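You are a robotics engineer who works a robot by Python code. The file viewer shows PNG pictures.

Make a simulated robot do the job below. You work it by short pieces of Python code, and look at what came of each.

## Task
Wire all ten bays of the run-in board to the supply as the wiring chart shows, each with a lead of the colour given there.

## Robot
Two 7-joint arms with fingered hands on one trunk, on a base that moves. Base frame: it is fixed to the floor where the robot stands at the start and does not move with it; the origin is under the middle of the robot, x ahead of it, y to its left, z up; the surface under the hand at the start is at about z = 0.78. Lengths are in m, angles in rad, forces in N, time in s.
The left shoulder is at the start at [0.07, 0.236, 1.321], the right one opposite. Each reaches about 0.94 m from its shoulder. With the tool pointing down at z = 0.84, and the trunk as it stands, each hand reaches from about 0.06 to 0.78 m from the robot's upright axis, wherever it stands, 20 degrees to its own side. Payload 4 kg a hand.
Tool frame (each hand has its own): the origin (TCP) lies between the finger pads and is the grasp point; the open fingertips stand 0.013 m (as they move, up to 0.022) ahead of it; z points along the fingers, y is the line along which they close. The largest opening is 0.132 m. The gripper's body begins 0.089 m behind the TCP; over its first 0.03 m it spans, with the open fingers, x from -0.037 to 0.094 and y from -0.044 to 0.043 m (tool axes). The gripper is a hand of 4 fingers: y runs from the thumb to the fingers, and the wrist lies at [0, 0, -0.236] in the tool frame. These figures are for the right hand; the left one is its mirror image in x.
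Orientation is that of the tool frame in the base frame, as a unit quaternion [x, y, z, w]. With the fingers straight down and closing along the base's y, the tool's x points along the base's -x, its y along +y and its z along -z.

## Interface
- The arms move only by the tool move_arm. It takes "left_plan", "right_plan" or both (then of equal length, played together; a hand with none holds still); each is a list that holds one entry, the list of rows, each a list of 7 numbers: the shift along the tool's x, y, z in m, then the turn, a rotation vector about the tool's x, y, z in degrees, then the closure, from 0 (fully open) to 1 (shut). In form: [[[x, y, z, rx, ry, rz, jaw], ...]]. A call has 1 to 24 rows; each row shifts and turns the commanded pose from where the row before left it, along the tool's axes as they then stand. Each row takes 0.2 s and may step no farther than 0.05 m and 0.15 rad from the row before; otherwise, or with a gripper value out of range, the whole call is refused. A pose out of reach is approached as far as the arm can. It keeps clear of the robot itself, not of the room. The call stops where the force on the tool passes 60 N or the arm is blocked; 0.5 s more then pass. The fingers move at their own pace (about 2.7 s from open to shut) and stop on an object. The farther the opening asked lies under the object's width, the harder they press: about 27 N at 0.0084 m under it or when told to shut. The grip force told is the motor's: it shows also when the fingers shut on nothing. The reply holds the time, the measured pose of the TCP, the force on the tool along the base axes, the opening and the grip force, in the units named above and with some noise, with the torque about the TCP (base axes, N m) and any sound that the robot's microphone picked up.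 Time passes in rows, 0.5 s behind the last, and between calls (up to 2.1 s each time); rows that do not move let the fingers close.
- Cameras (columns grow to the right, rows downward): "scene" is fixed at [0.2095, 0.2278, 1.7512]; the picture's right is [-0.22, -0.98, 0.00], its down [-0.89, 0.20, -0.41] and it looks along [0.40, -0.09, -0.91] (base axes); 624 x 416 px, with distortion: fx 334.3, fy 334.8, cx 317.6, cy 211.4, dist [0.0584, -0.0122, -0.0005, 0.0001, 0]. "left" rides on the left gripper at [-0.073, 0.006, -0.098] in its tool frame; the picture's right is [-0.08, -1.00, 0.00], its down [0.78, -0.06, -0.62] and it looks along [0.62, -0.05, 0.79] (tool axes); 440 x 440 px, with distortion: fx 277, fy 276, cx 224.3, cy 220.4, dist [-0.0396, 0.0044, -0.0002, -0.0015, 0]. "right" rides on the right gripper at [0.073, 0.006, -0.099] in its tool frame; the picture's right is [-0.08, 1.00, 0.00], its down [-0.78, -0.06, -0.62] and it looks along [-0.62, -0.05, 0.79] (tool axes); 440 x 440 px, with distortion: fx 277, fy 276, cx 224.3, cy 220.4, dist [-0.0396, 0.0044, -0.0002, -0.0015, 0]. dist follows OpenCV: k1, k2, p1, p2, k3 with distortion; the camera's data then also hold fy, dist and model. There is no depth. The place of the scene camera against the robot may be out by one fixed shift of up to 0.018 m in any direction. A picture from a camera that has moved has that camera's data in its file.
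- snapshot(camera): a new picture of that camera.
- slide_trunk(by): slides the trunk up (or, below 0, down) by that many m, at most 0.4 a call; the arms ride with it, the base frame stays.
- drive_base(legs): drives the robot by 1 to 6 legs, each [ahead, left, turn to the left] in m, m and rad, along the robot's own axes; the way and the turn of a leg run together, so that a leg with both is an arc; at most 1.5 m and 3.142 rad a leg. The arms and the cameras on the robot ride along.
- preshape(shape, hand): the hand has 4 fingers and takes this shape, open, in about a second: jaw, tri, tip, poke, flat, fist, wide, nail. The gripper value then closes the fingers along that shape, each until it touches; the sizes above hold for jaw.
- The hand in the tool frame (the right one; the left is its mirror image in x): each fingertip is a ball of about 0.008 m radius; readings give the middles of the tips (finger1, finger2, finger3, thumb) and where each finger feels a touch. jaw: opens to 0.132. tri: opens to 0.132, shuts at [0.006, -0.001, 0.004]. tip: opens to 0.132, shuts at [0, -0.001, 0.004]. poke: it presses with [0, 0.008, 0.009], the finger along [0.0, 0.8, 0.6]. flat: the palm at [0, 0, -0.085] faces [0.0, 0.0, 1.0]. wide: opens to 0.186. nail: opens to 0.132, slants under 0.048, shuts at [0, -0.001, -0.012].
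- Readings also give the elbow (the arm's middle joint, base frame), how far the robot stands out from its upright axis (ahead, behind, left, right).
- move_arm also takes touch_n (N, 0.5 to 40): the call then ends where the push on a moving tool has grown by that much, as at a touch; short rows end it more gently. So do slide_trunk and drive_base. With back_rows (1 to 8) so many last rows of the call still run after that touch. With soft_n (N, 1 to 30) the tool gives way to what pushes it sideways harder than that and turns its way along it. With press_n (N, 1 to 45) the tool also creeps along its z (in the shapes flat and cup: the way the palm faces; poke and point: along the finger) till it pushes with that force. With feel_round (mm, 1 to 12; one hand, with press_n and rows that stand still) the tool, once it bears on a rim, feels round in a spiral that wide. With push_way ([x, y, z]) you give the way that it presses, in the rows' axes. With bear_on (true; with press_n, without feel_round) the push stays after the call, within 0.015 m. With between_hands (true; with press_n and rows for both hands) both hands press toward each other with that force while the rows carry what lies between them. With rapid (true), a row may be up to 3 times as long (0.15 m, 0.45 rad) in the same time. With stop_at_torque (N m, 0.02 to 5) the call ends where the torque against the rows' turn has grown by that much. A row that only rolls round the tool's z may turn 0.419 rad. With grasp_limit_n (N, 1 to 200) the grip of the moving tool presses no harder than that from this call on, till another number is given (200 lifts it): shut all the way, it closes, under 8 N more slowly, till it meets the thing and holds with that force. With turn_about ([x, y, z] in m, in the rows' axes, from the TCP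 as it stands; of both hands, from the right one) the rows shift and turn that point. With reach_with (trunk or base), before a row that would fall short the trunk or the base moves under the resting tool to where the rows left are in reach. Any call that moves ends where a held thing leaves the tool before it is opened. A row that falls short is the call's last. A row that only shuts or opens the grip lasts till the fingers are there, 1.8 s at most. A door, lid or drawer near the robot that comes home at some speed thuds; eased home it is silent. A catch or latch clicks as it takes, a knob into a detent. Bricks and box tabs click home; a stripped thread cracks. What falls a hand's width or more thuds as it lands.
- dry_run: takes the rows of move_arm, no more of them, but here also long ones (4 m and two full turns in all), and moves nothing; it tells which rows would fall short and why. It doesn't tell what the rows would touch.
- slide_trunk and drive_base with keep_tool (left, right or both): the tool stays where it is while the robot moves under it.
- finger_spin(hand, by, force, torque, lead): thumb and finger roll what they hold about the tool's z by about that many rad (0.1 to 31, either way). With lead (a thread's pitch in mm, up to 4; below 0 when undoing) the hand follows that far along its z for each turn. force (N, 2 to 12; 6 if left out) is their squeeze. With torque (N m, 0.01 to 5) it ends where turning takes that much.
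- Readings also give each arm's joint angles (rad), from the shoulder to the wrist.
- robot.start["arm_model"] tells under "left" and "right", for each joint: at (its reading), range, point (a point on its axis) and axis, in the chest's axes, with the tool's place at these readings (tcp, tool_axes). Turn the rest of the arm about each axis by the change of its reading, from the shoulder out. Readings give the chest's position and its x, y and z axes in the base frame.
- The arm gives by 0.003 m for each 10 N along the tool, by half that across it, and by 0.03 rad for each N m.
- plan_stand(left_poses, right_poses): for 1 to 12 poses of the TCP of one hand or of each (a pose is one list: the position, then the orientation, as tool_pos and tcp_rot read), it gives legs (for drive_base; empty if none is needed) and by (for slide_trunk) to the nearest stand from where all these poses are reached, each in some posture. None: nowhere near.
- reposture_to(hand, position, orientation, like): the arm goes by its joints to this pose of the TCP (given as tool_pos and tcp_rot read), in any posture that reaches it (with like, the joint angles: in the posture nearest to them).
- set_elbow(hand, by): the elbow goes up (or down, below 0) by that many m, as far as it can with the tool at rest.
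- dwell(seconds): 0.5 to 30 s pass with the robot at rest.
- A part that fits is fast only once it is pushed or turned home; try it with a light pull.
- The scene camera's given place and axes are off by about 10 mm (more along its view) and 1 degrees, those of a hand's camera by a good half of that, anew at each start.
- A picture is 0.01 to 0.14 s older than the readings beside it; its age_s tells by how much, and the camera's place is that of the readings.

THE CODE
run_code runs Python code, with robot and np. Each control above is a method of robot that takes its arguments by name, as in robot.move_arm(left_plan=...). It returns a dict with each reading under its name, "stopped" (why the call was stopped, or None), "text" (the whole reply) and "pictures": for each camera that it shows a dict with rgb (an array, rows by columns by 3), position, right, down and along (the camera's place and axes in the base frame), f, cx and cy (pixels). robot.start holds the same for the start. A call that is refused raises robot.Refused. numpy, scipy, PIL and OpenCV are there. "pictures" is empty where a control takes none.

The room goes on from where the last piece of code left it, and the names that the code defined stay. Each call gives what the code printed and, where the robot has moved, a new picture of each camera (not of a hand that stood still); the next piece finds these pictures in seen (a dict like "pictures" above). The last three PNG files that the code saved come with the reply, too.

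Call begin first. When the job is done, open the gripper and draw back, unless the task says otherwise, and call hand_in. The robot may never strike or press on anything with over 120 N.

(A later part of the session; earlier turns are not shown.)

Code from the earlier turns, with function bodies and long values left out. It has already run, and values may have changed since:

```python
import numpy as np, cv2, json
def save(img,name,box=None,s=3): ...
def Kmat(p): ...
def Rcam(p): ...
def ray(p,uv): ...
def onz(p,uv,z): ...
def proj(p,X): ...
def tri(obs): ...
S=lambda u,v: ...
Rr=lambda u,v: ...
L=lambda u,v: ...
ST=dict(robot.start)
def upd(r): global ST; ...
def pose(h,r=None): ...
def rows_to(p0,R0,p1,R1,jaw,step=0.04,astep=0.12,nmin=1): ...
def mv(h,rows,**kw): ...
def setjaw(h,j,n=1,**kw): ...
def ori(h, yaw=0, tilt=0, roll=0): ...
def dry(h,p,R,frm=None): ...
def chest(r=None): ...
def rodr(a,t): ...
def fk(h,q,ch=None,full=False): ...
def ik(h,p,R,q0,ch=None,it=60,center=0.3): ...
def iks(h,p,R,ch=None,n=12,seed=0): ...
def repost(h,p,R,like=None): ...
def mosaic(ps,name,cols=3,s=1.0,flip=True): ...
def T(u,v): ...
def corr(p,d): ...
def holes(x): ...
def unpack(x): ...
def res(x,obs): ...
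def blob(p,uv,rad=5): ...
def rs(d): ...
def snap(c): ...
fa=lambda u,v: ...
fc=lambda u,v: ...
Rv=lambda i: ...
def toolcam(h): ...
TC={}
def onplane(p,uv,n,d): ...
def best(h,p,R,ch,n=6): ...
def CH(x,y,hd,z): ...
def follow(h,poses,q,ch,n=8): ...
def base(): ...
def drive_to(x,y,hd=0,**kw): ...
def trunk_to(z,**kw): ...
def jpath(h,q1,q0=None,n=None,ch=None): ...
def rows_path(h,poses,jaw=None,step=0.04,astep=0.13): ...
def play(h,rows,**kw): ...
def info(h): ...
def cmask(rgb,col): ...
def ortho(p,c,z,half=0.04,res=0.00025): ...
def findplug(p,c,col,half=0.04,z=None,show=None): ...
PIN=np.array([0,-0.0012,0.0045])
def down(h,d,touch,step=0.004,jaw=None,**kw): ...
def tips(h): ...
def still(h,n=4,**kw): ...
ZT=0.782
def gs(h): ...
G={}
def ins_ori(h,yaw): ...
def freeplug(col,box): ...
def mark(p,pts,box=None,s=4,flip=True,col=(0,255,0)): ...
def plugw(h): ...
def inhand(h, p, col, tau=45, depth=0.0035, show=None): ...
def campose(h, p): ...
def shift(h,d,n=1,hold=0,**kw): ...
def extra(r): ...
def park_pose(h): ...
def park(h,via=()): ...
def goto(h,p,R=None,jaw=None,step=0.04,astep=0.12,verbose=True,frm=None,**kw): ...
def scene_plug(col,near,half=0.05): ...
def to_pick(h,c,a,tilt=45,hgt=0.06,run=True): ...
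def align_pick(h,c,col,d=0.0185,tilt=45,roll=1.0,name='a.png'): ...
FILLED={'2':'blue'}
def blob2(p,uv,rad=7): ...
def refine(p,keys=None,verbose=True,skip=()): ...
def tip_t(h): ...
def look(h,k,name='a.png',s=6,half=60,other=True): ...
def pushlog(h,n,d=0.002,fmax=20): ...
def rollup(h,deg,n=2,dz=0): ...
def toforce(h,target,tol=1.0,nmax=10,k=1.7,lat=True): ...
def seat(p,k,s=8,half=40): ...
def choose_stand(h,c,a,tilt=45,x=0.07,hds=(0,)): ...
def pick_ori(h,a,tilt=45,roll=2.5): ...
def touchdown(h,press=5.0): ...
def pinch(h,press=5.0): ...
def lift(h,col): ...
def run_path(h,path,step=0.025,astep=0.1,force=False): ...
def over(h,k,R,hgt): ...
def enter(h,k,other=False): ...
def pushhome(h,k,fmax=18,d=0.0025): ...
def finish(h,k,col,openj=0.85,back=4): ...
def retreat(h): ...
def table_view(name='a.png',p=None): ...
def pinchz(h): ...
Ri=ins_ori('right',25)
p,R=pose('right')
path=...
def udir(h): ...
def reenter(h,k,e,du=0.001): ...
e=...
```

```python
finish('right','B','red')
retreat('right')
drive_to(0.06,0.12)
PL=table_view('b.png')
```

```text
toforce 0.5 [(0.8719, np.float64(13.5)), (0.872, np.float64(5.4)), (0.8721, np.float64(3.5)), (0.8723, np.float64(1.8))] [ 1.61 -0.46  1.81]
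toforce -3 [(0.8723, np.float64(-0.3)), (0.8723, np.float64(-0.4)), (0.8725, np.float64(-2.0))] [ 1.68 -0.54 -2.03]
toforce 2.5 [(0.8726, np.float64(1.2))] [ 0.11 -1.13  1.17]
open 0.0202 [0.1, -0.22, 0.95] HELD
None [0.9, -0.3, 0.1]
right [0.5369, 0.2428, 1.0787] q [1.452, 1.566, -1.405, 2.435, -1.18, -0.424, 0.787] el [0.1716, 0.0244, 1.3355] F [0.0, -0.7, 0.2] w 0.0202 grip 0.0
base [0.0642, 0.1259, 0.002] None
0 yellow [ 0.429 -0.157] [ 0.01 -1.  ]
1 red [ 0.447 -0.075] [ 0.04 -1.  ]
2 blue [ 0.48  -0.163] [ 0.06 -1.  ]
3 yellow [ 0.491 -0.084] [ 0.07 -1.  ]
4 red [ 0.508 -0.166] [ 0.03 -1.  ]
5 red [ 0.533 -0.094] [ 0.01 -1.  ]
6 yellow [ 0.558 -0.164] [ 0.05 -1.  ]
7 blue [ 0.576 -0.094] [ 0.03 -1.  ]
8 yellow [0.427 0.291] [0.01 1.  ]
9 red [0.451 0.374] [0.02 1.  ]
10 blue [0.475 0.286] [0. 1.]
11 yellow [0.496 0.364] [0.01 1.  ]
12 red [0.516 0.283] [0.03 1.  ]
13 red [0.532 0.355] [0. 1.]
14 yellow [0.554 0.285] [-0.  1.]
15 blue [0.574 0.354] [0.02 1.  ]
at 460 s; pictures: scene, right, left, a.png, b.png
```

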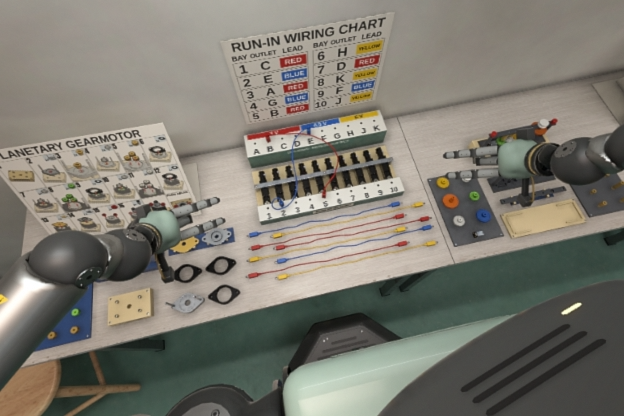

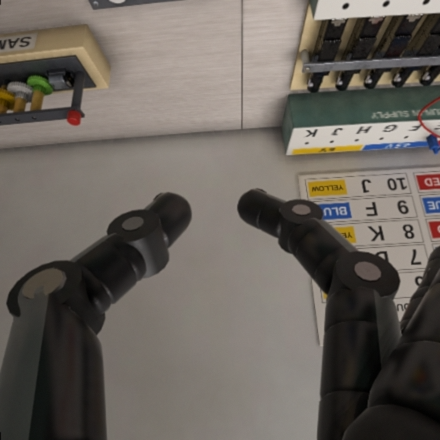

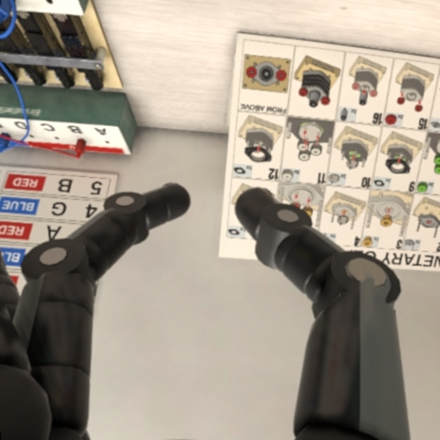

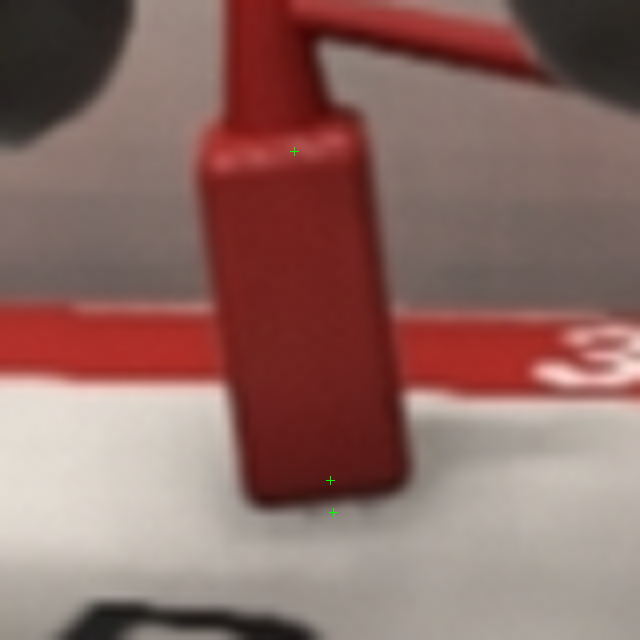

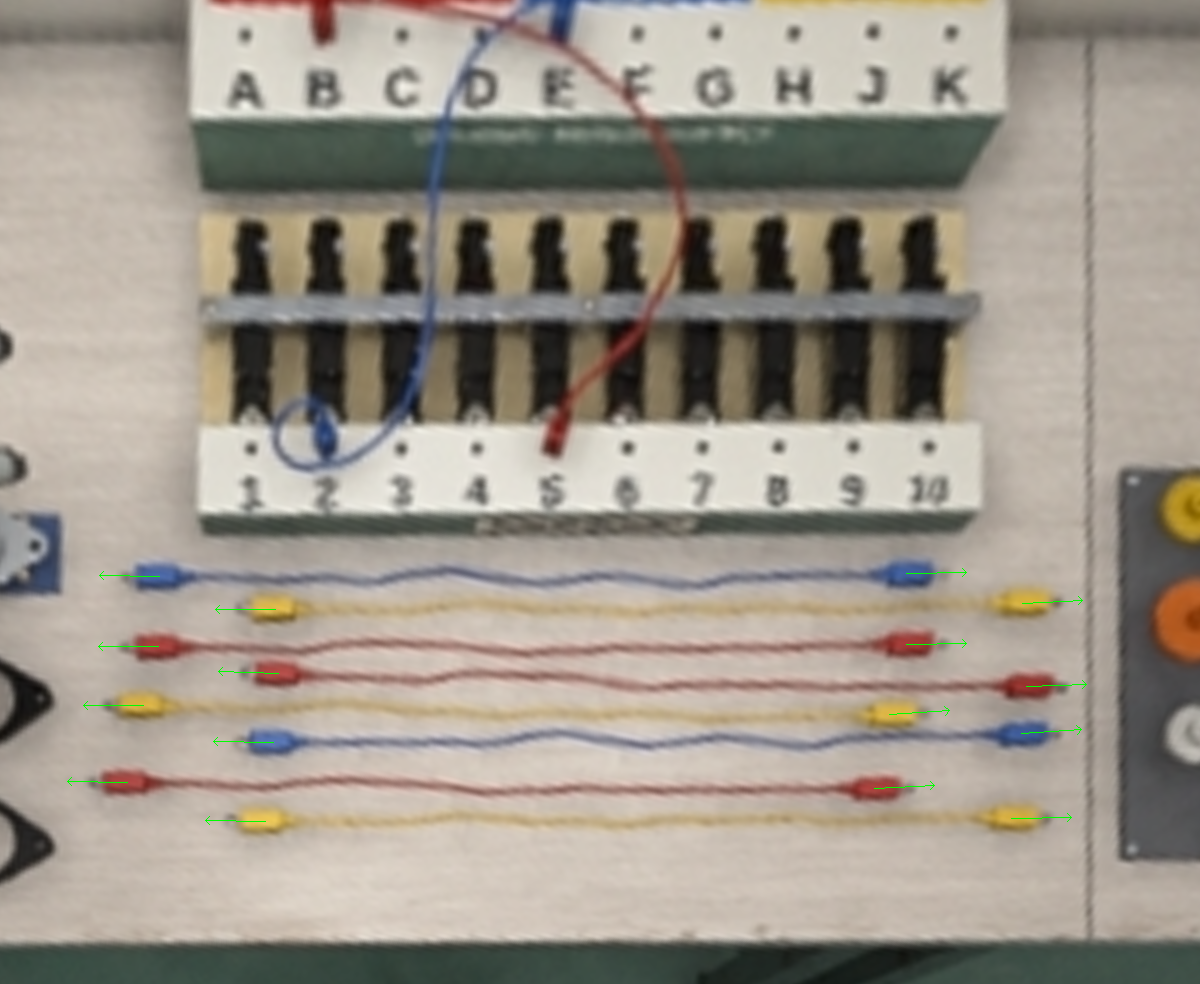

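```python
def pick(h,c,a,col,roll=0.5,d=None,x=0.07,jaw=0.87,hds=(0,)):
    d=d or (0.020 if h=='left' else 0.0188)
    m,y,hd,_=choose_stand(h,c,a,x=x,hds=hds); drive_to(x,y,hd); setjaw(h,0.82)
    if not to_pick(h,c,a): return None
    for hgt in (0.04,0.022):
        p=snap(h); f=findplug(p,c,col,show='a.png'); c,a2,w=f
        if w>0.0106: a=a2
        Rk=pick_ori(h,a,45,roll); g=c-a*(d-0.013); print('plug',c,a2,round(w,4))
        goto(h,np.r_[g[:2],ZT+hgt]-Rk.apply(PIN),Rk,frm=campose(h,p),step=0.015,verbose=False)
    setjaw(h,jaw,2)
    p=snap(h); c,a2,w=findplug(p,c,col,show='a.png'); g=c-a*(d-0.013); pc,Rc=campose(h,p); e=g-(pc+Rc.apply(PIN)); e[2]=0
    print('plug',c,a2,round(w,4),'rest',e)
    if np.linalg.norm(e)>0.0006: shift(h,e,1,1)
    setjaw(h,0.885,2); touchdown(h)
    for i in range(4):
        r=shift(h,[0,0,-0.0012],1,3); F=r[h+'_mean force']
        if F[2]>4: break
    p,z=pinchz(h); print('pinch z',z,F,ST[h+'_ft_torque'],tips(h)[:,2]); save(p['rgb'][125:285,135:295],'b.png',None,4)
    return c,a,z
def grab(h,col):
    r=setjaw(h,1.0,3,grasp_limit_n=5); upd(robot.dwell(seconds=0.5)); gs(h); print('z',pinchz(h)[1],ST[h+'_mean force'],ST[h+'_ft_torque']); lift(h,col)
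def upd(r):
    if 'left_tool_pos' in r:
        for h in ('left','right'): ST.pop(h+'_touch',None)
    ST.update({k:v for k,v in r.items() if k!='pictures'}); return r
res_=pick('left',PL[8][1],PL[8][2],'yellow')
if res_ and res_[2]<0.793: grab('left','yellow')
```

```text
[(np.float64(0.09), np.float64(-0.209), 0, np.float64(1.95)), (np.float64(0.19), np.float64(-0.259), 0, np.float64(1.89)), (np.float64(0.3), np.float64(-0.309), 0, np.float64(1.8)), (np.float64(0.43), np.float64(-0.359), 0, np.float64(1.69)), (np.float64(0.32), np.float64(-0.409), 0, np.float64(1.55)), (np.float64(0.41), np.float64(-0.459), 0, np.float64(1.42))]
base [0.0614, -0.3563, -0.01] None
[-0.2   0.79  0.14  1.67 -1.05 -1.55 -2.08] 0.0 0.42
every row is in reach
[[0.58, 0.01, 1.08], [0.62, 0.02, 1.08], [0.64, 0.04, 1.06], [0.65, 0.08, 1.03], [0.64, 0.12, 1.0], [0.6, 0.17, 0.95], [0.53, 0.23, 0.89], [0.43, 0.28, 0.84]]
left [0.425, 0.274, 0.8426] q [0.833, 1.229, -1.461, 1.627, -1.433, -0.965, -0.955] el [0.2511, 0.194, 1.2383] F [-0.2, 0.2, -1.1] w 0.0232 grip 0.0
plug [0.4265 0.2989 0.788 ] [-0.0049  1.      0.    ] 0.0118
plug [0.4275 0.2973 0.788 ] [-0.0087  1.      0.    ] 0.0119
plug [0.426  0.2979 0.788 ] [-0.0127  0.9999  0.    ] 0.0119 rest [ 0.0002 -0.0007  0.    ]
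touch True tips z [0.8218 0.791  0.7888 0.7928] touch None
pinch z 0.7915 [-0.85, 0.82, 4.83] [0.01, -0.06, 0.0] [0.8203 0.7899 0.7873 0.7921]
481.2 [-0.0232  0.0827  0.0024 -0.0005  0.0101  0.0048  0.0231  0.0862 -0.0002 -0.0001 -0.0151  0.0029] 4.8 0.0095 [None, [-0.0001, 0.0046, 0.0053], None, [0.0033, -0.0132, 0.0105]]
z 0.7917 [1.86, 0.75, 4.79] [0.03, -0.12, -0.02]
484.5 [-0.0231  0.0776  0.0033 -0.0004  0.0101  0.0054  0.0234  0.0788  0.0032  0.0001 -0.014   0.0034] 11.7 0.0083 [None, [-0.0001, 0.0044, 0.0041], None, [0.0005, -0.0074, 0.0042]]
inhand front 0.0180 lat -0.0005 slope -0.056 width 0.0114
at 485 s; pictures: scene, right, left, a.png, b.png
```

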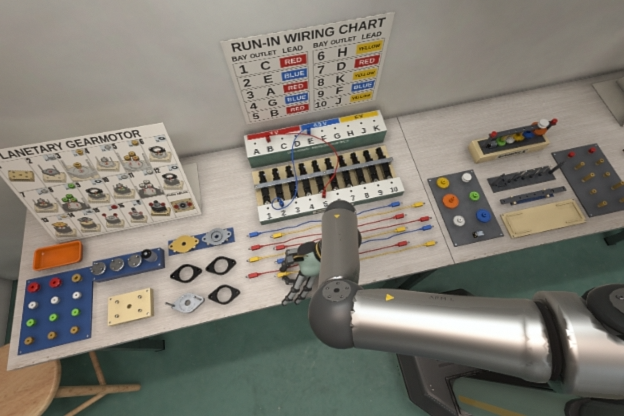

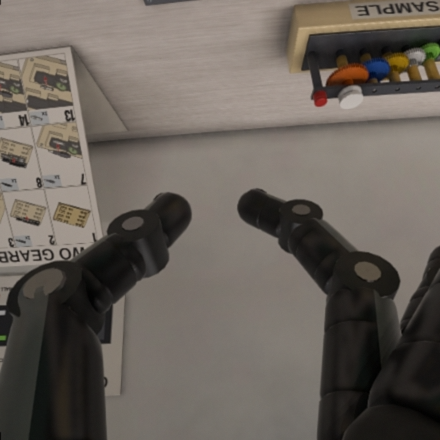

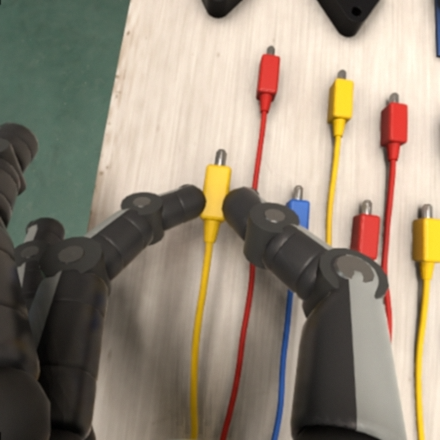

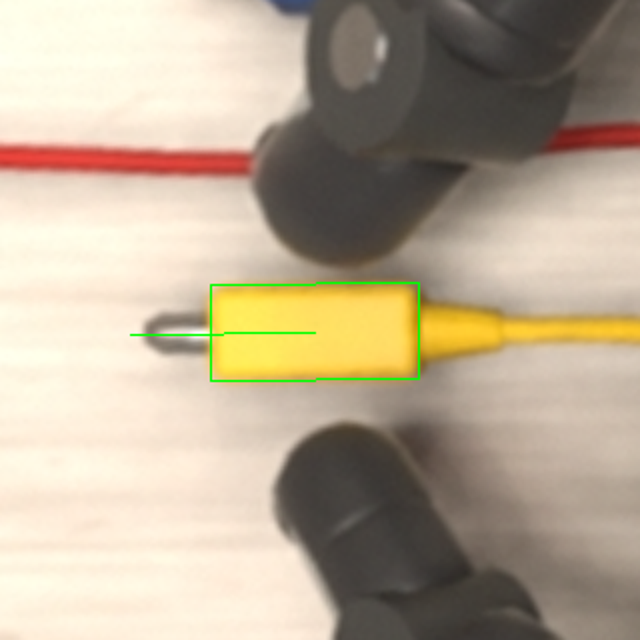

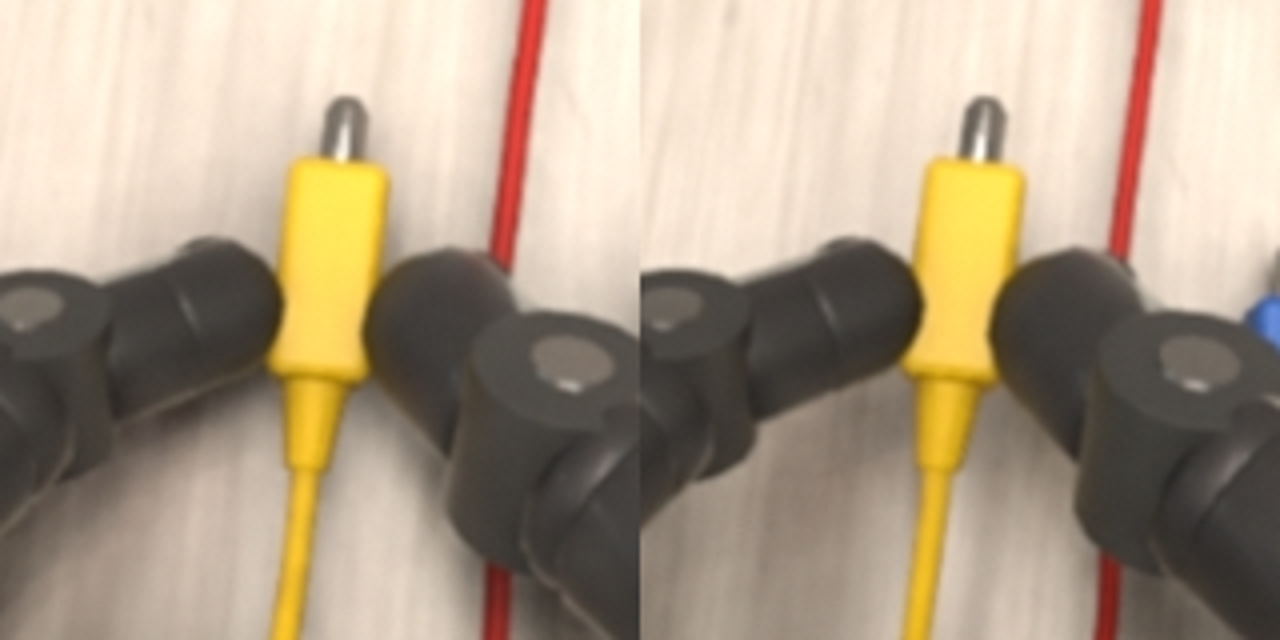

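```python
Ri=ins_ori('left',-25); p,R=pose('left')
path=[(p+[0.02,-0.03,0.06],R),([0.50,0.18,0.98],ori('left',-75,15)),([0.57,0.06,1.02],ori('left',-50,-20)),([0.62,-0.06,1.0],Ri),(over('left','10',Ri,0.07),Ri),(over('left','10',Ri,0.025),Ri)]
if run_path('left',path):
    G['left']=inhand('left',snap('left'),'yellow',depth=0.0048)
    e,ps=look('left','10',other=False)
```

```text
left [0.6294, -0.0983, 0.8726] q [1.321, 1.145, -2.126, 1.895, -0.002, -0.347, -0.049] el [0.2991, 0.1813, 1.2781] F [0.4, -0.1, 0.2] w 0.0073 grip 12.4
inhand front 0.0182 lat -0.0007 slope -0.043 width 0.0109
holes ['9', '10'] shift [0.0004 0.     0.    ] res 0.16
tip-hole [-0.0016 -0.0038  0.0251] axis [-0.002  -0.0063 -1.    ]
at 492 s; pictures: scene, left, a.png
```

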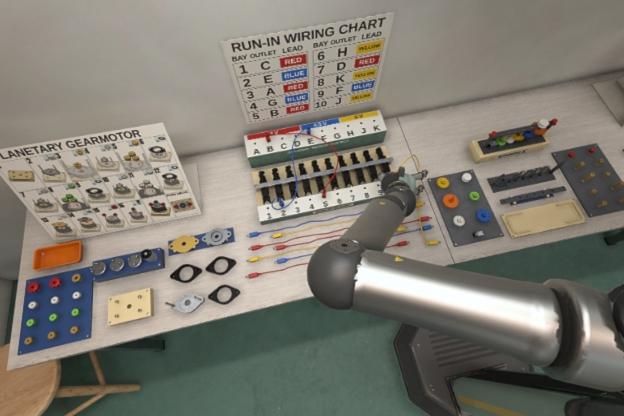

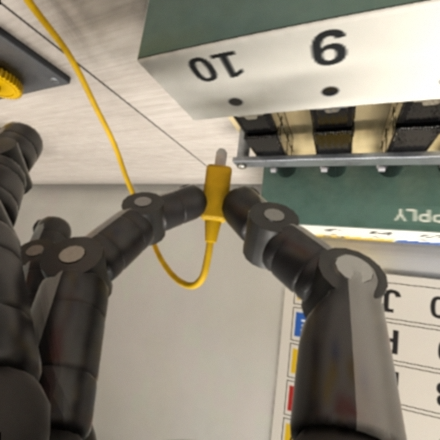

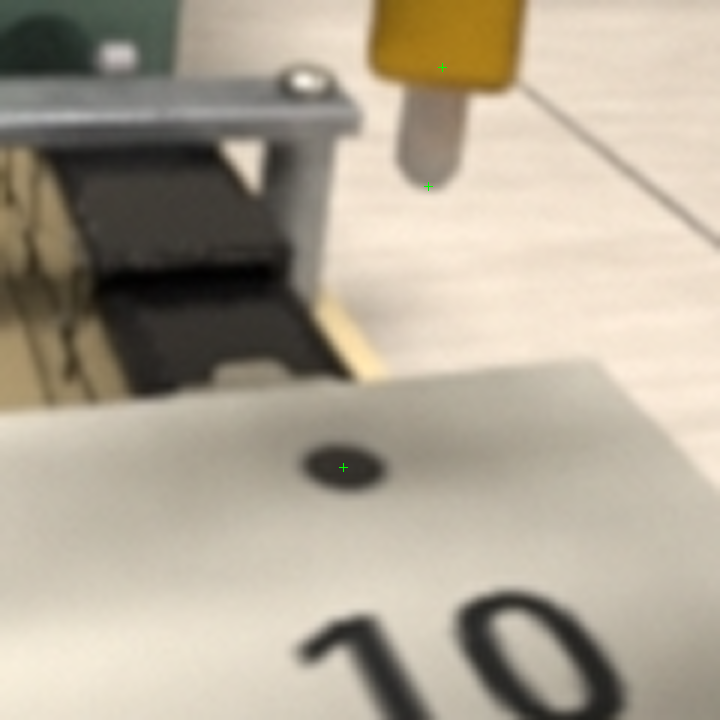

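```python
def insert(h,k,col):
    e=enter(h,k)
    if e[2]>-0.001: e=reenter(h,k,e,0.0008)
    if e[2]<-0.001 and np.linalg.norm(e[:2])<0.0028:
        e=pushhome(h,k); return e[2]<-0.0095
    return False
def finish(h,k,col,openj=0.85,back=4):
    toforce(h,0.5,1.5); F=toforce(h,-3,1.0,5,k=2.2,lat=False); held=F[2]<-1.5
    for i in range(6):
        r=shift(h,[0,0,-0.003],1,3)
        if r[h+'_mean force'][2]>9: break
    print('reseat',r[h+'_mean force'])
    toforce(h,2.5,1.5)
    r=setjaw(h,openj,4); print('open',ST[h+'_width'],r[h+'_mean force'],'HELD' if held else 'NOT HELD')
    r=mv(h,[[0,0,-0.008,0,0,0,openj]]*back+[[0,0,0,0,0,0,openj]],touch_n=6); print(r['stopped'],r[h+'_wrist_force'])
    FILLED[k]=col
    save(seat(snap(h),k),'c.png',None,1); return held and r['stopped'] is None
if insert('left','10','yellow'): finish('left','10','yellow')
```

```text
holes ['9', '10'] shift [0.0004 0.     0.    ] res 0.17
tip-hole [-0.0016 -0.0038  0.0251] axis [-0.002  -0.0063 -1.    ]
holes ['9', '10'] shift [ 0.0008 -0.0008  0.0007] res 0.32
tip-hole [-0.0005  0.0003  0.0096] axis [-0.004  -0.0068 -1.    ]
holes ['9', '10'] shift [ 0.0011 -0.0003  0.0011] res 0.35
tip-hole [-0.0002  0.0009  0.0044] axis [-0.0024 -0.0062 -1.    ]
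holes ['9', '10'] shift [ 0.0012 -0.0003  0.001 ] res 0.32
tip-hole [-0.0002  0.0007  0.0043] axis [-0.003  -0.0064 -1.    ]
touch True [-0.2  -0.37 -0.56] [None, [0.0003, 0.0057, 0.0046], None, [0.0004, -0.0078, 0.0031]]
no holes seen
tip-hole [-0.0006  0.0016 -0.003 ] axis [-0.0036 -0.0095 -0.9999]
-0.3:3/1 0.9:5/1 2.5:8/1 3.6:10/2 5.2:12/3 7.5:13/4 8.0:18/6 7.9:22/7
no holes seen
tip-hole [ 0.0004  0.0006 -0.0125] axis [ 0.0068 -0.0137 -0.9999]
toforce 0.5 [(0.8364, np.float64(12.1)), (0.8372, np.float64(2.8)), (0.8374, np.float64(2.3)), (0.837, np.float64(0.5))] [ 0.17 -0.38  0.53]
toforce -3 [(0.8371, np.float64(-0.8)), (0.8397, np.float64(-2.7))] [-1.2  -0.06 -2.68]
reseat [-1.87, 2.01, 13.33]
toforce 2.5 [(0.8365, np.float64(6.6)), (0.8363, np.float64(2.7))] [-0.71 -1.25  2.74]
open 0.0204 [-0.08, -0.45, 0.92] HELD
None [0.0, -0.2, 0.2]
at 523 s; pictures: scene, left, a.png, b.png, c.png
```

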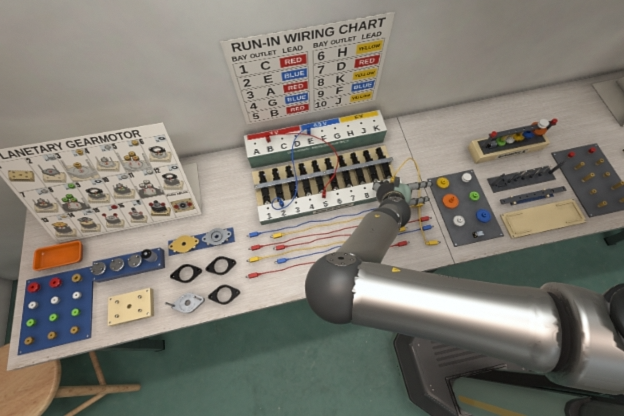

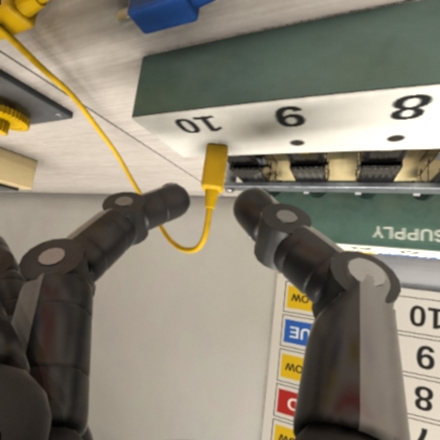

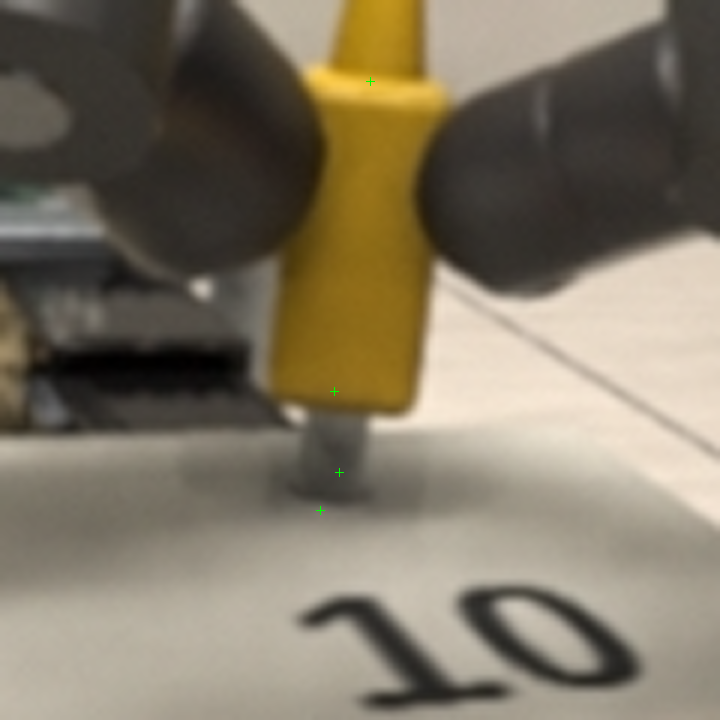

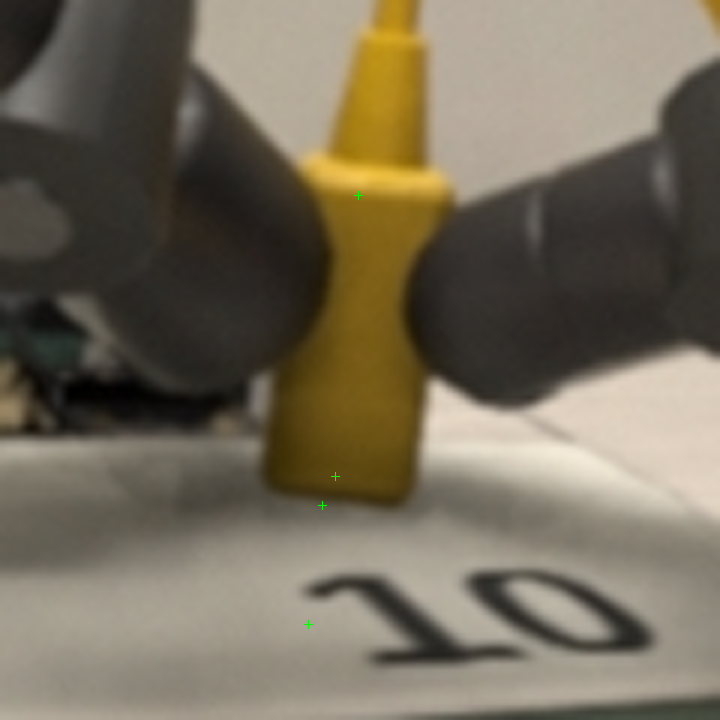

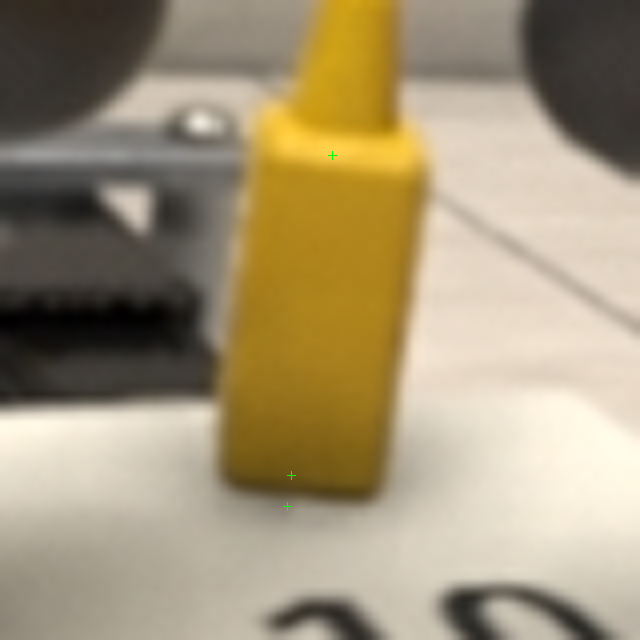

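```python
retreat('left'); drive_to(0.06,0.12); PL=table_view()
```

```text
left [0.5352, -0.0012, 1.0802] q [1.665, 1.552, -1.618, 2.445, -1.189, -0.428, 0.81] el [0.1783, 0.2243, 1.3373] F [-0.3, 0.4, 0.4] w 0.0204 grip 0.0
base [0.0661, 0.1216, -0.006] None
0 yellow [ 0.43  -0.163] [-0.08 -1.  ]
1 red [ 0.447 -0.074] [ 0.03 -1.  ]
2 blue [ 0.48  -0.165] [ 0.06 -1.  ]
3 yellow [ 0.491 -0.084] [ 0.05 -1.  ]
4 red [ 0.509 -0.169] [ 0.02 -1.  ]
5 red [ 0.534 -0.094] [ 0.01 -1.  ]
6 yellow [ 0.558 -0.164] [ 0.11 -0.99]
7 blue [ 0.576 -0.094] [ 0.02 -1.  ]
8 red [0.451 0.373] [0.02 1.  ]
9 blue [0.475 0.286] [0.02 1.  ]
10 yellow [0.496 0.364] [0.01 1.  ]
11 red [0.516 0.283] [0.05 1.  ]
12 red [0.532 0.354] [-0.01  1.  ]
13 yellow [0.554 0.285] [-0.01  1.  ]
14 blue [0.574 0.354] [0.03 1.  ]
at 528 s; pictures: scene, right, left, a.png
```

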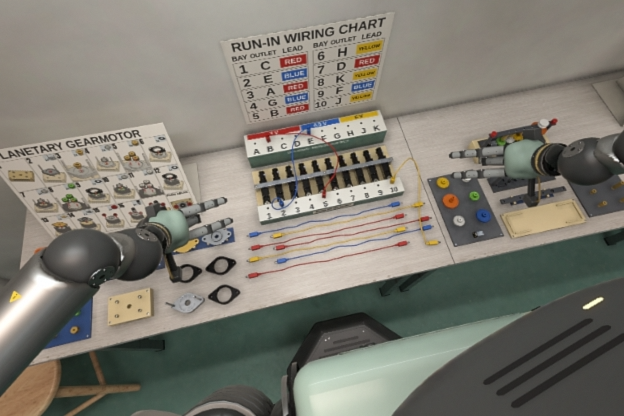

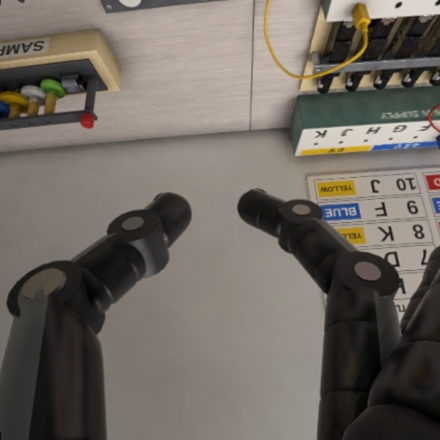

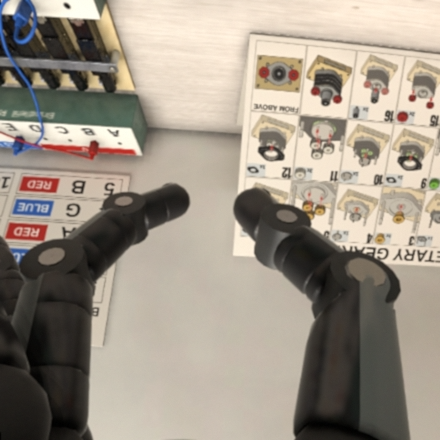

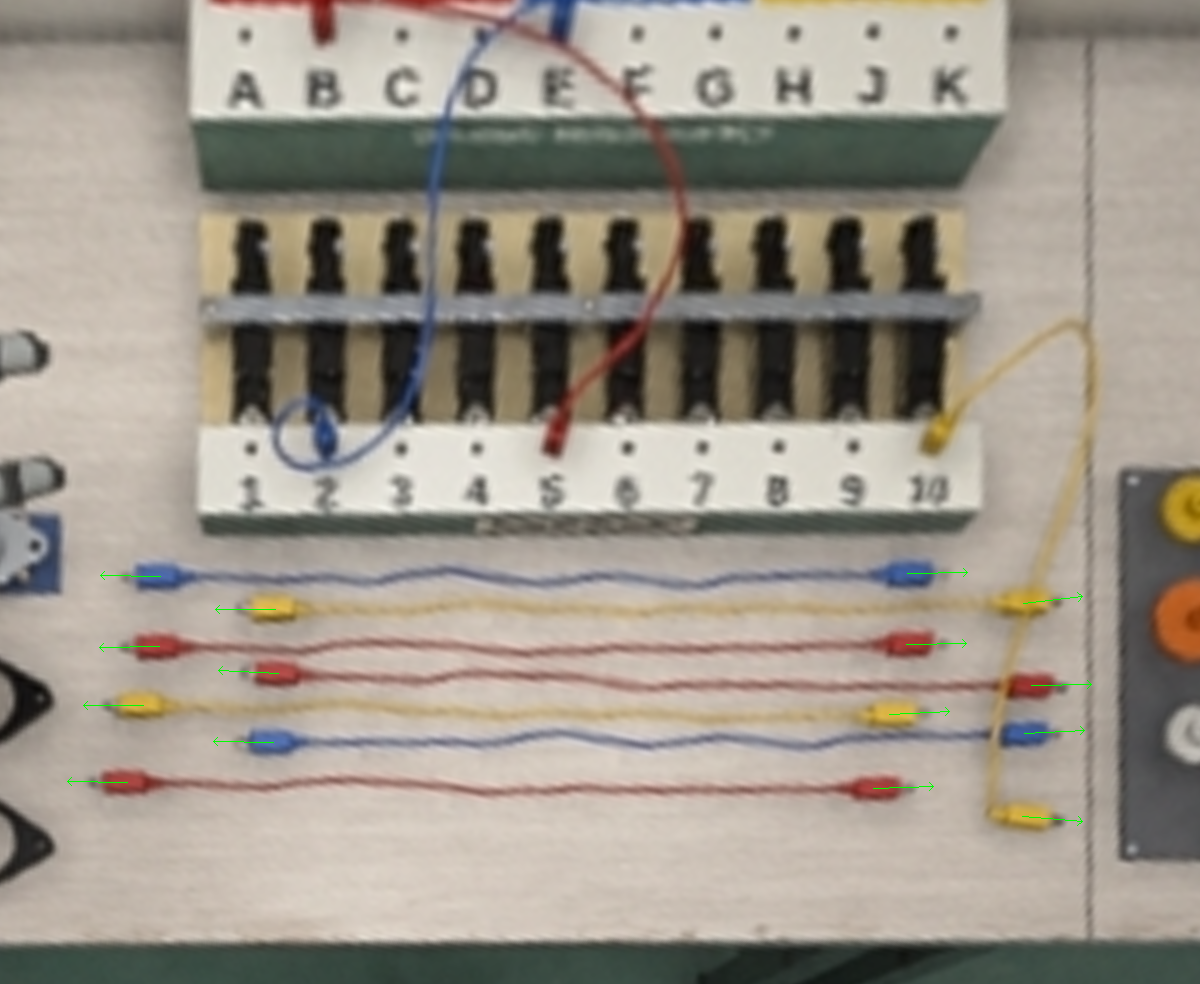

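```python
res_=pick('right',PL[0][1],PL[0][2],'yellow')
if res_ and res_[2]<0.793: grab('right','yellow')
```

```text
[(np.float64(0.04), np.float64(0.337), 0, np.float64(1.91)), (np.float64(0.13), np.float64(0.387), 0, np.float64(1.84)), (np.float64(0.23), np.float64(0.437), 0, np.float64(1.75)), (np.float64(0.35), np.float64(0.487), 0, np.float64(1.64)), (np.float64(0.39), np.float64(0.537), 0, np.float64(1.5)), (np.float64(0.33), np.float64(0.587), 0, np.float64(1.33))]
base [0.0644, 0.5266, 0.0] None
[ 0.15  1.04 -0.35  1.41 -1.42 -1.27 -1.46] 0.0 0.05
every row is in reach
[[0.56, 0.12, 1.07], [0.59, 0.08, 1.06], [0.61, 0.05, 1.04], [0.61, 0.01, 1.01], [0.59, -0.03, 0.98], [0.56, -0.07, 0.93], [0.51, -0.11, 0.89], [0.43, -0.15, 0.84]]
right [0.4321, -0.15, 0.8421] q [1.091, 1.206, -1.787, 1.457, -1.267, -0.813, -1.045] el [0.2665, -0.0217, 1.2587] F [0.2, -0.7, 0.3] w 0.024 grip 0.0
plug [ 0.4283 -0.1663  0.788 ] [-0.1178 -0.993   0.    ] 0.0117
plug [ 0.4276 -0.1658  0.788 ] [-0.1204 -0.9927  0.    ] 0.0119
plug [ 0.4281 -0.1651  0.788 ] [-0.1394 -0.9902  0.    ] 0.0113 rest [0. 0. 0.]
touch True tips z [0.8217 0.7924 0.789  0.7938] touch None
pinch z 0.7917 [0.13, -0.94, 6.26] [-0.07, -0.12, -0.01] [0.8209 0.792  0.7881 0.7935]
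546.0 [ 0.0229  0.0863 -0.0007 -0.0002  0.0108  0.0051 -0.0226  0.088  -0.0009  0.0001 -0.0153  0.0045] 5.1 0.0072 [None, [0.0001, 0.005, 0.0053], [-0.0269, 0.0786, -0.0072], [-0.0033, -0.0135, 0.0103]]
z 0.7918 [1.58, 0.23, 6.34] [-0.05, -0.06, -0.01]
549.2 [ 0.0229  0.0789  0.0027 -0.0008  0.0113  0.0048 -0.0229  0.0786  0.0029 -0.0004 -0.0134  0.0041] 12.0 0.0061 [None, [0.0009, 0.0058, 0.0047], None, [-0.0005, -0.0068, 0.0041]]
inhand front 0.0176 lat -0.0006 slope 0.032 width 0.0116
at 549 s; pictures: scene, right, left, a.png, b.png
```

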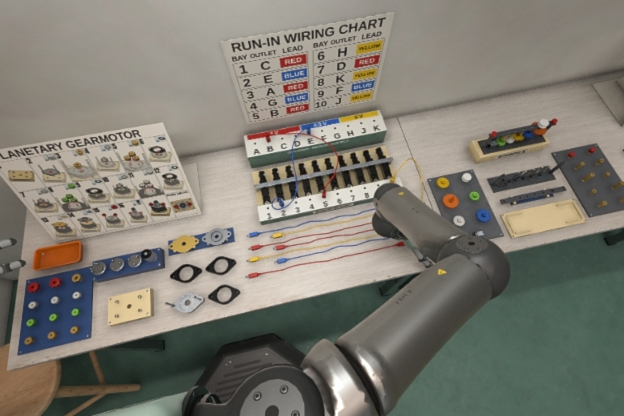

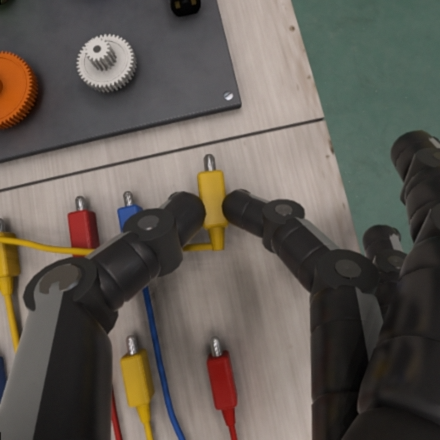

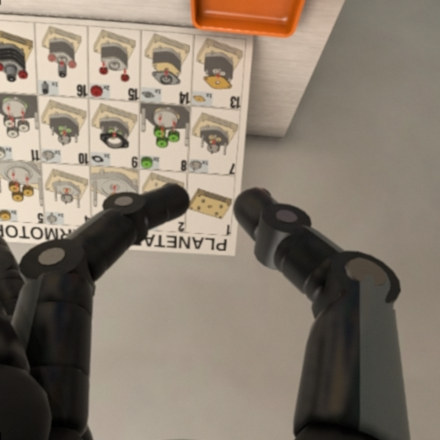

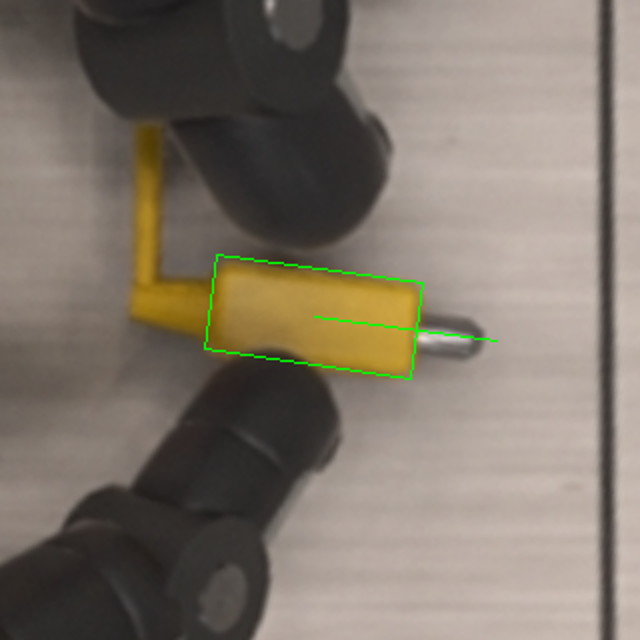

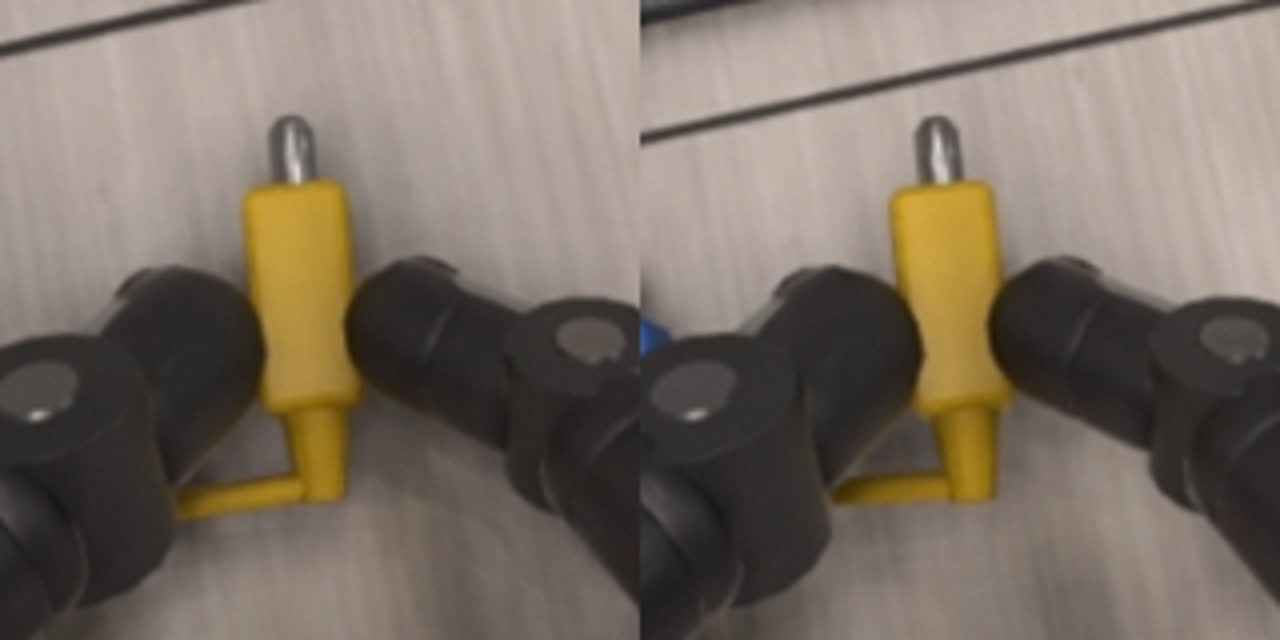

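```python
def inhand(h,p,col,tau=45,depth=None,show=None):
    depth=depth or (0.0048 if h=='left' else 0.0052)
    s=1 if h=='right' else -1; t=np.radians(tau); a0=np.array([s*np.sin(t),0,np.cos(t)]); n=np.array([-s*np.cos(t),0,np.sin(t)]); b0=np.array([0,1.,0])
    res=0.0002; gs_=np.arange(-0.03,0.036,res); gt=np.arange(-0.02,0.02,res)
    X=PIN+n*(depth-0.004)+gs_[:,None,None]*a0+gt[None,:,None]*b0
    uv=proj(TC[h],X.reshape(-1,3)).reshape(len(gs_),len(gt),2).astype(np.float32)
    im=cv2.remap(p['rgb'],uv[...,0],uv[...,1],cv2.INTER_CUBIC); m=cmask(im,col)
    if col=='blue':
        f=im.astype(float); m=(f[...,2]-f[...,0])>0.35*f[...,2]+5
    m&=(abs(gt)<0.009)[None,:]
    nn,l,st,ce=cv2.connectedComponentsWithStats(cv2.morphologyEx(m.astype(np.uint8),cv2.MORPH_OPEN,np.ones((15,15))))
    i0=np.searchsorted(gs_,0.0); li=np.bincount(l[i0-20:i0+40,80:120].ravel()[l[i0-20:i0+40,80:120].ravel()>0]).argmax(); m=l==li
    w=m.sum(1)*res; cen=(m*gt).sum(1)/np.maximum(m.sum(1),1)
    front=gs_[np.where(w>0.0065)[0].max()]
    A=(gs_>front-0.007)&(gs_<front-0.002); B=(gs_>front-0.032)&(gs_<front-0.028)&(w>0.004)&(w<0.008)
    sA,tA=gs_[A].mean(),cen[A].mean()
    sl=(tA-cen[B].mean())/(sA-gs_[B].mean()) if B.sum()>8 else -0.048
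    sl=float(np.clip(sl,-0.08,-0.015))
    a=(a0+sl*b0)/np.hypot(1,sl); fr=PIN+n*(depth-0.004)+front*a0+(tA+sl*(front-sA))*b0
    c=fr+n*0.004-a*0.013
    if show:
        v=im.copy(); v[m^(cv2.erode(m.astype(np.uint8),np.ones((3,3)))>0)]=(0,255,0); save(v,show,None,2)
    print('inhand front %.4f lat %.4f slope %.3f width %.4f'%(front,tA,sl,w[A].mean()))
    return dict(c=c,a=a,front=front,w=w[A].mean(),lat=tA)
def recheck(h,col):
    g=inhand(h,snap(h),col)
    if abs(g['front']-G[h]['front'])<0.0015 and 0.0095<g['w']<0.0128: G[h]=g
    else: print('in-hand reading differs; kept the old one')
def lift(h,col):
    p0=snap(h)
    r=down(h,-0.03,None,step=0.006)
    if r['stopped']: print(r['stopped'])
    for lim in (12,200): setjaw(h,1.0,4,grasp_limit_n=lim)
    gs(h); p=snap(h); G[h]=inhand(h,p,col)
    save(np.hstack([p0['rgb'][125:285,135:295],p['rgb'][125:285,135:295]]),'b.png',None,4)
G['right']=inhand('right',snap('right'),'yellow')
Ri=ins_ori('right',25); p,R=pose('right')
path=[(p+[0.01,0.0,0.07],R),([0.50,-0.15,0.98],ori('right',75,15)),([0.58,-0.14,1.04],ori('right',50,-20)),([0.63,-0.12,1.06],Ri)]
if run_path('right',path):
    drive_to(0.10,0.25,keep_tool='right')
    if run_path('right',[([0.76,-0.08,1.03],Ri),(over('right','J',Ri,0.06),Ri),(over('right','J',Ri,0.025),Ri)]):
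        recheck('right','yellow'); e,ps=look('right','J',other=False)
```

```text
inhand front 0.0178 lat -0.0007 slope -0.057 width 0.0116
right [0.6283, -0.1226, 1.0596] q [1.569, 1.496, -1.712, 1.131, -0.838, 0.609, -0.559] el [0.1922, -0.0513, 1.329] F [0.1, -0.4, 0.1] w 0.0062 grip 12.3
base [0.1035, 0.2595, 0.007] None
right [0.8464, -0.0578, 0.9076] q [1.216, 0.902, -1.66, 1.253, -0.38, 0.038, -0.093] el [0.4001, -0.2294, 1.2496] F [-0.7, -0.8, 0.0] w 0.0061 grip 12.7
inhand front 0.0180 lat -0.0008 slope -0.048 width 0.0113
holes ['F', 'G', 'H', 'J', 'K'] shift [ 0.0003 -0.0003 -0.0017] res 0.09
tip-hole [-0.0006 -0.0008  0.0242] axis [-0.011   0.0057 -0.9999]
at 565 s; pictures: scene, right, left, a.png
```

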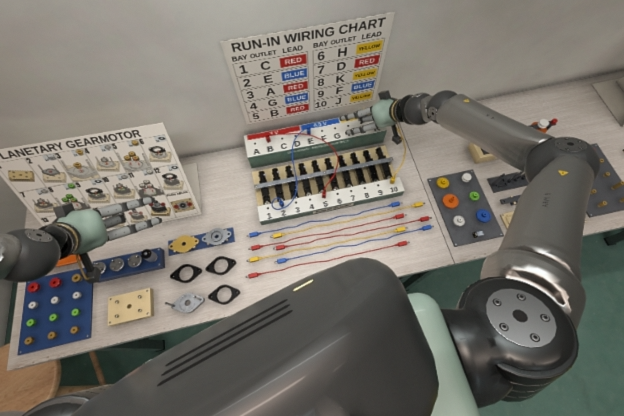

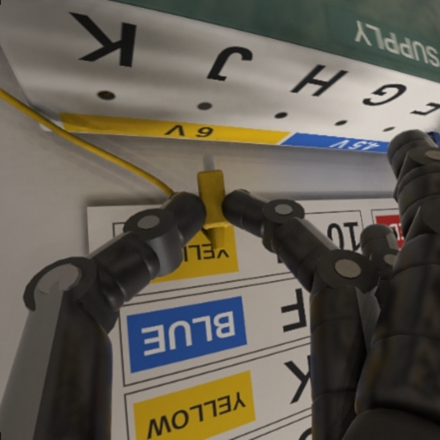

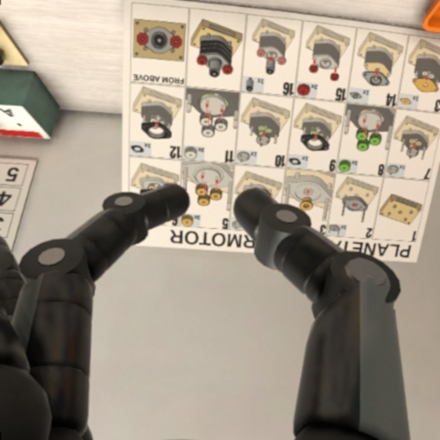

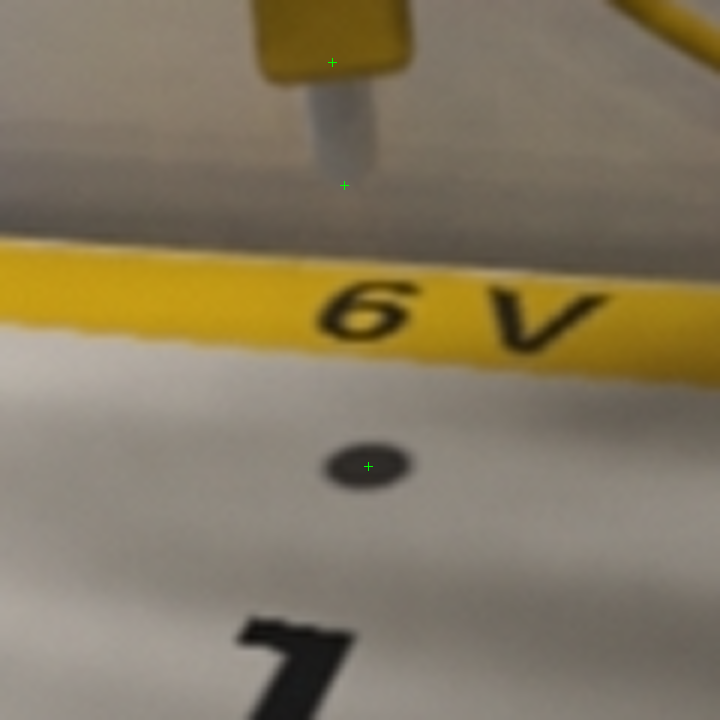

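```python
if insert('right','J','yellow'): finish('right','J','yellow')
```

```text
holes ['F', 'G', 'H', 'J', 'K'] shift [ 0.0003 -0.0003 -0.0017] res 0.09
tip-hole [-0.0007 -0.0008  0.0242] axis [-0.011   0.0057 -0.9999]
holes ['G', 'H', 'J', 'K'] shift [-0.0003 -0.0001 -0.0016] res 0.08
tip-hole [ 0.0007 -0.0007  0.0083] axis [-0.0098  0.0065 -0.9999]
holes ['G', 'H', 'J', 'K'] shift [ 0.0005  0.0003 -0.0011] res 0.12
tip-hole [0.001  0.0008 0.0044] axis [-0.0095  0.0067 -0.9999]
holes ['G', 'H', 'J', 'K'] shift [-0.0001 -0.0005 -0.0005] res 0.19
tip-hole [-0.0002  0.0003  0.0034] axis [-0.0102  0.0062 -0.9999]
touch True [-0.19  1.16 -0.22] [None, [0.0004, 0.0061, 0.0048], None, [0.0003, -0.0065, 0.0037]]
holes ['G', 'H', 'K'] shift [ 0.0003 -0.0002 -0.0013] res 0.21
tip-hole [-0.001  -0.0011 -0.0022] axis [-0.0103  0.006  -0.9999]
-0.4:3/1 1.0:5/1 1.4:7/1 3.3:9/2 3.5:12/3 7.7:10/2 8.1:13/3 8.7:17/4 9.0:20/5
holes ['H', 'K'] shift [ 0.0002  0.0005 -0.    ] res 0.05
tip-hole [ 0.0006 -0.0004 -0.0119] axis [ 0.0052  0.0117 -0.9999]
toforce 0.5 [(0.8716, np.float64(13.2)), (0.8731, np.float64(5.7)), (0.8733, np.float64(3.4)), (0.8733, np.float64(2.5)), (0.8735, np.float64(1.3))] [1.07 1.22 1.33]
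toforce -3 [(0.8739, np.float64(0.9)), (0.874, np.float64(0.4)), (0.8737, np.float64(-3.8))] [ 0.28 -0.6  -3.77]
reseat [-2.88, -2.27, 10.7]
toforce 2.5 [(0.8733, np.float64(5.0)), (0.8734, np.float64(3.1))] [ 0.73 -0.37  3.07]
open 0.021 [0.3, -0.27, 0.72] HELD
None [0.2, -0.3, 0.3]
at 598 s; pictures: scene, right, a.png, b.png, c.png
```

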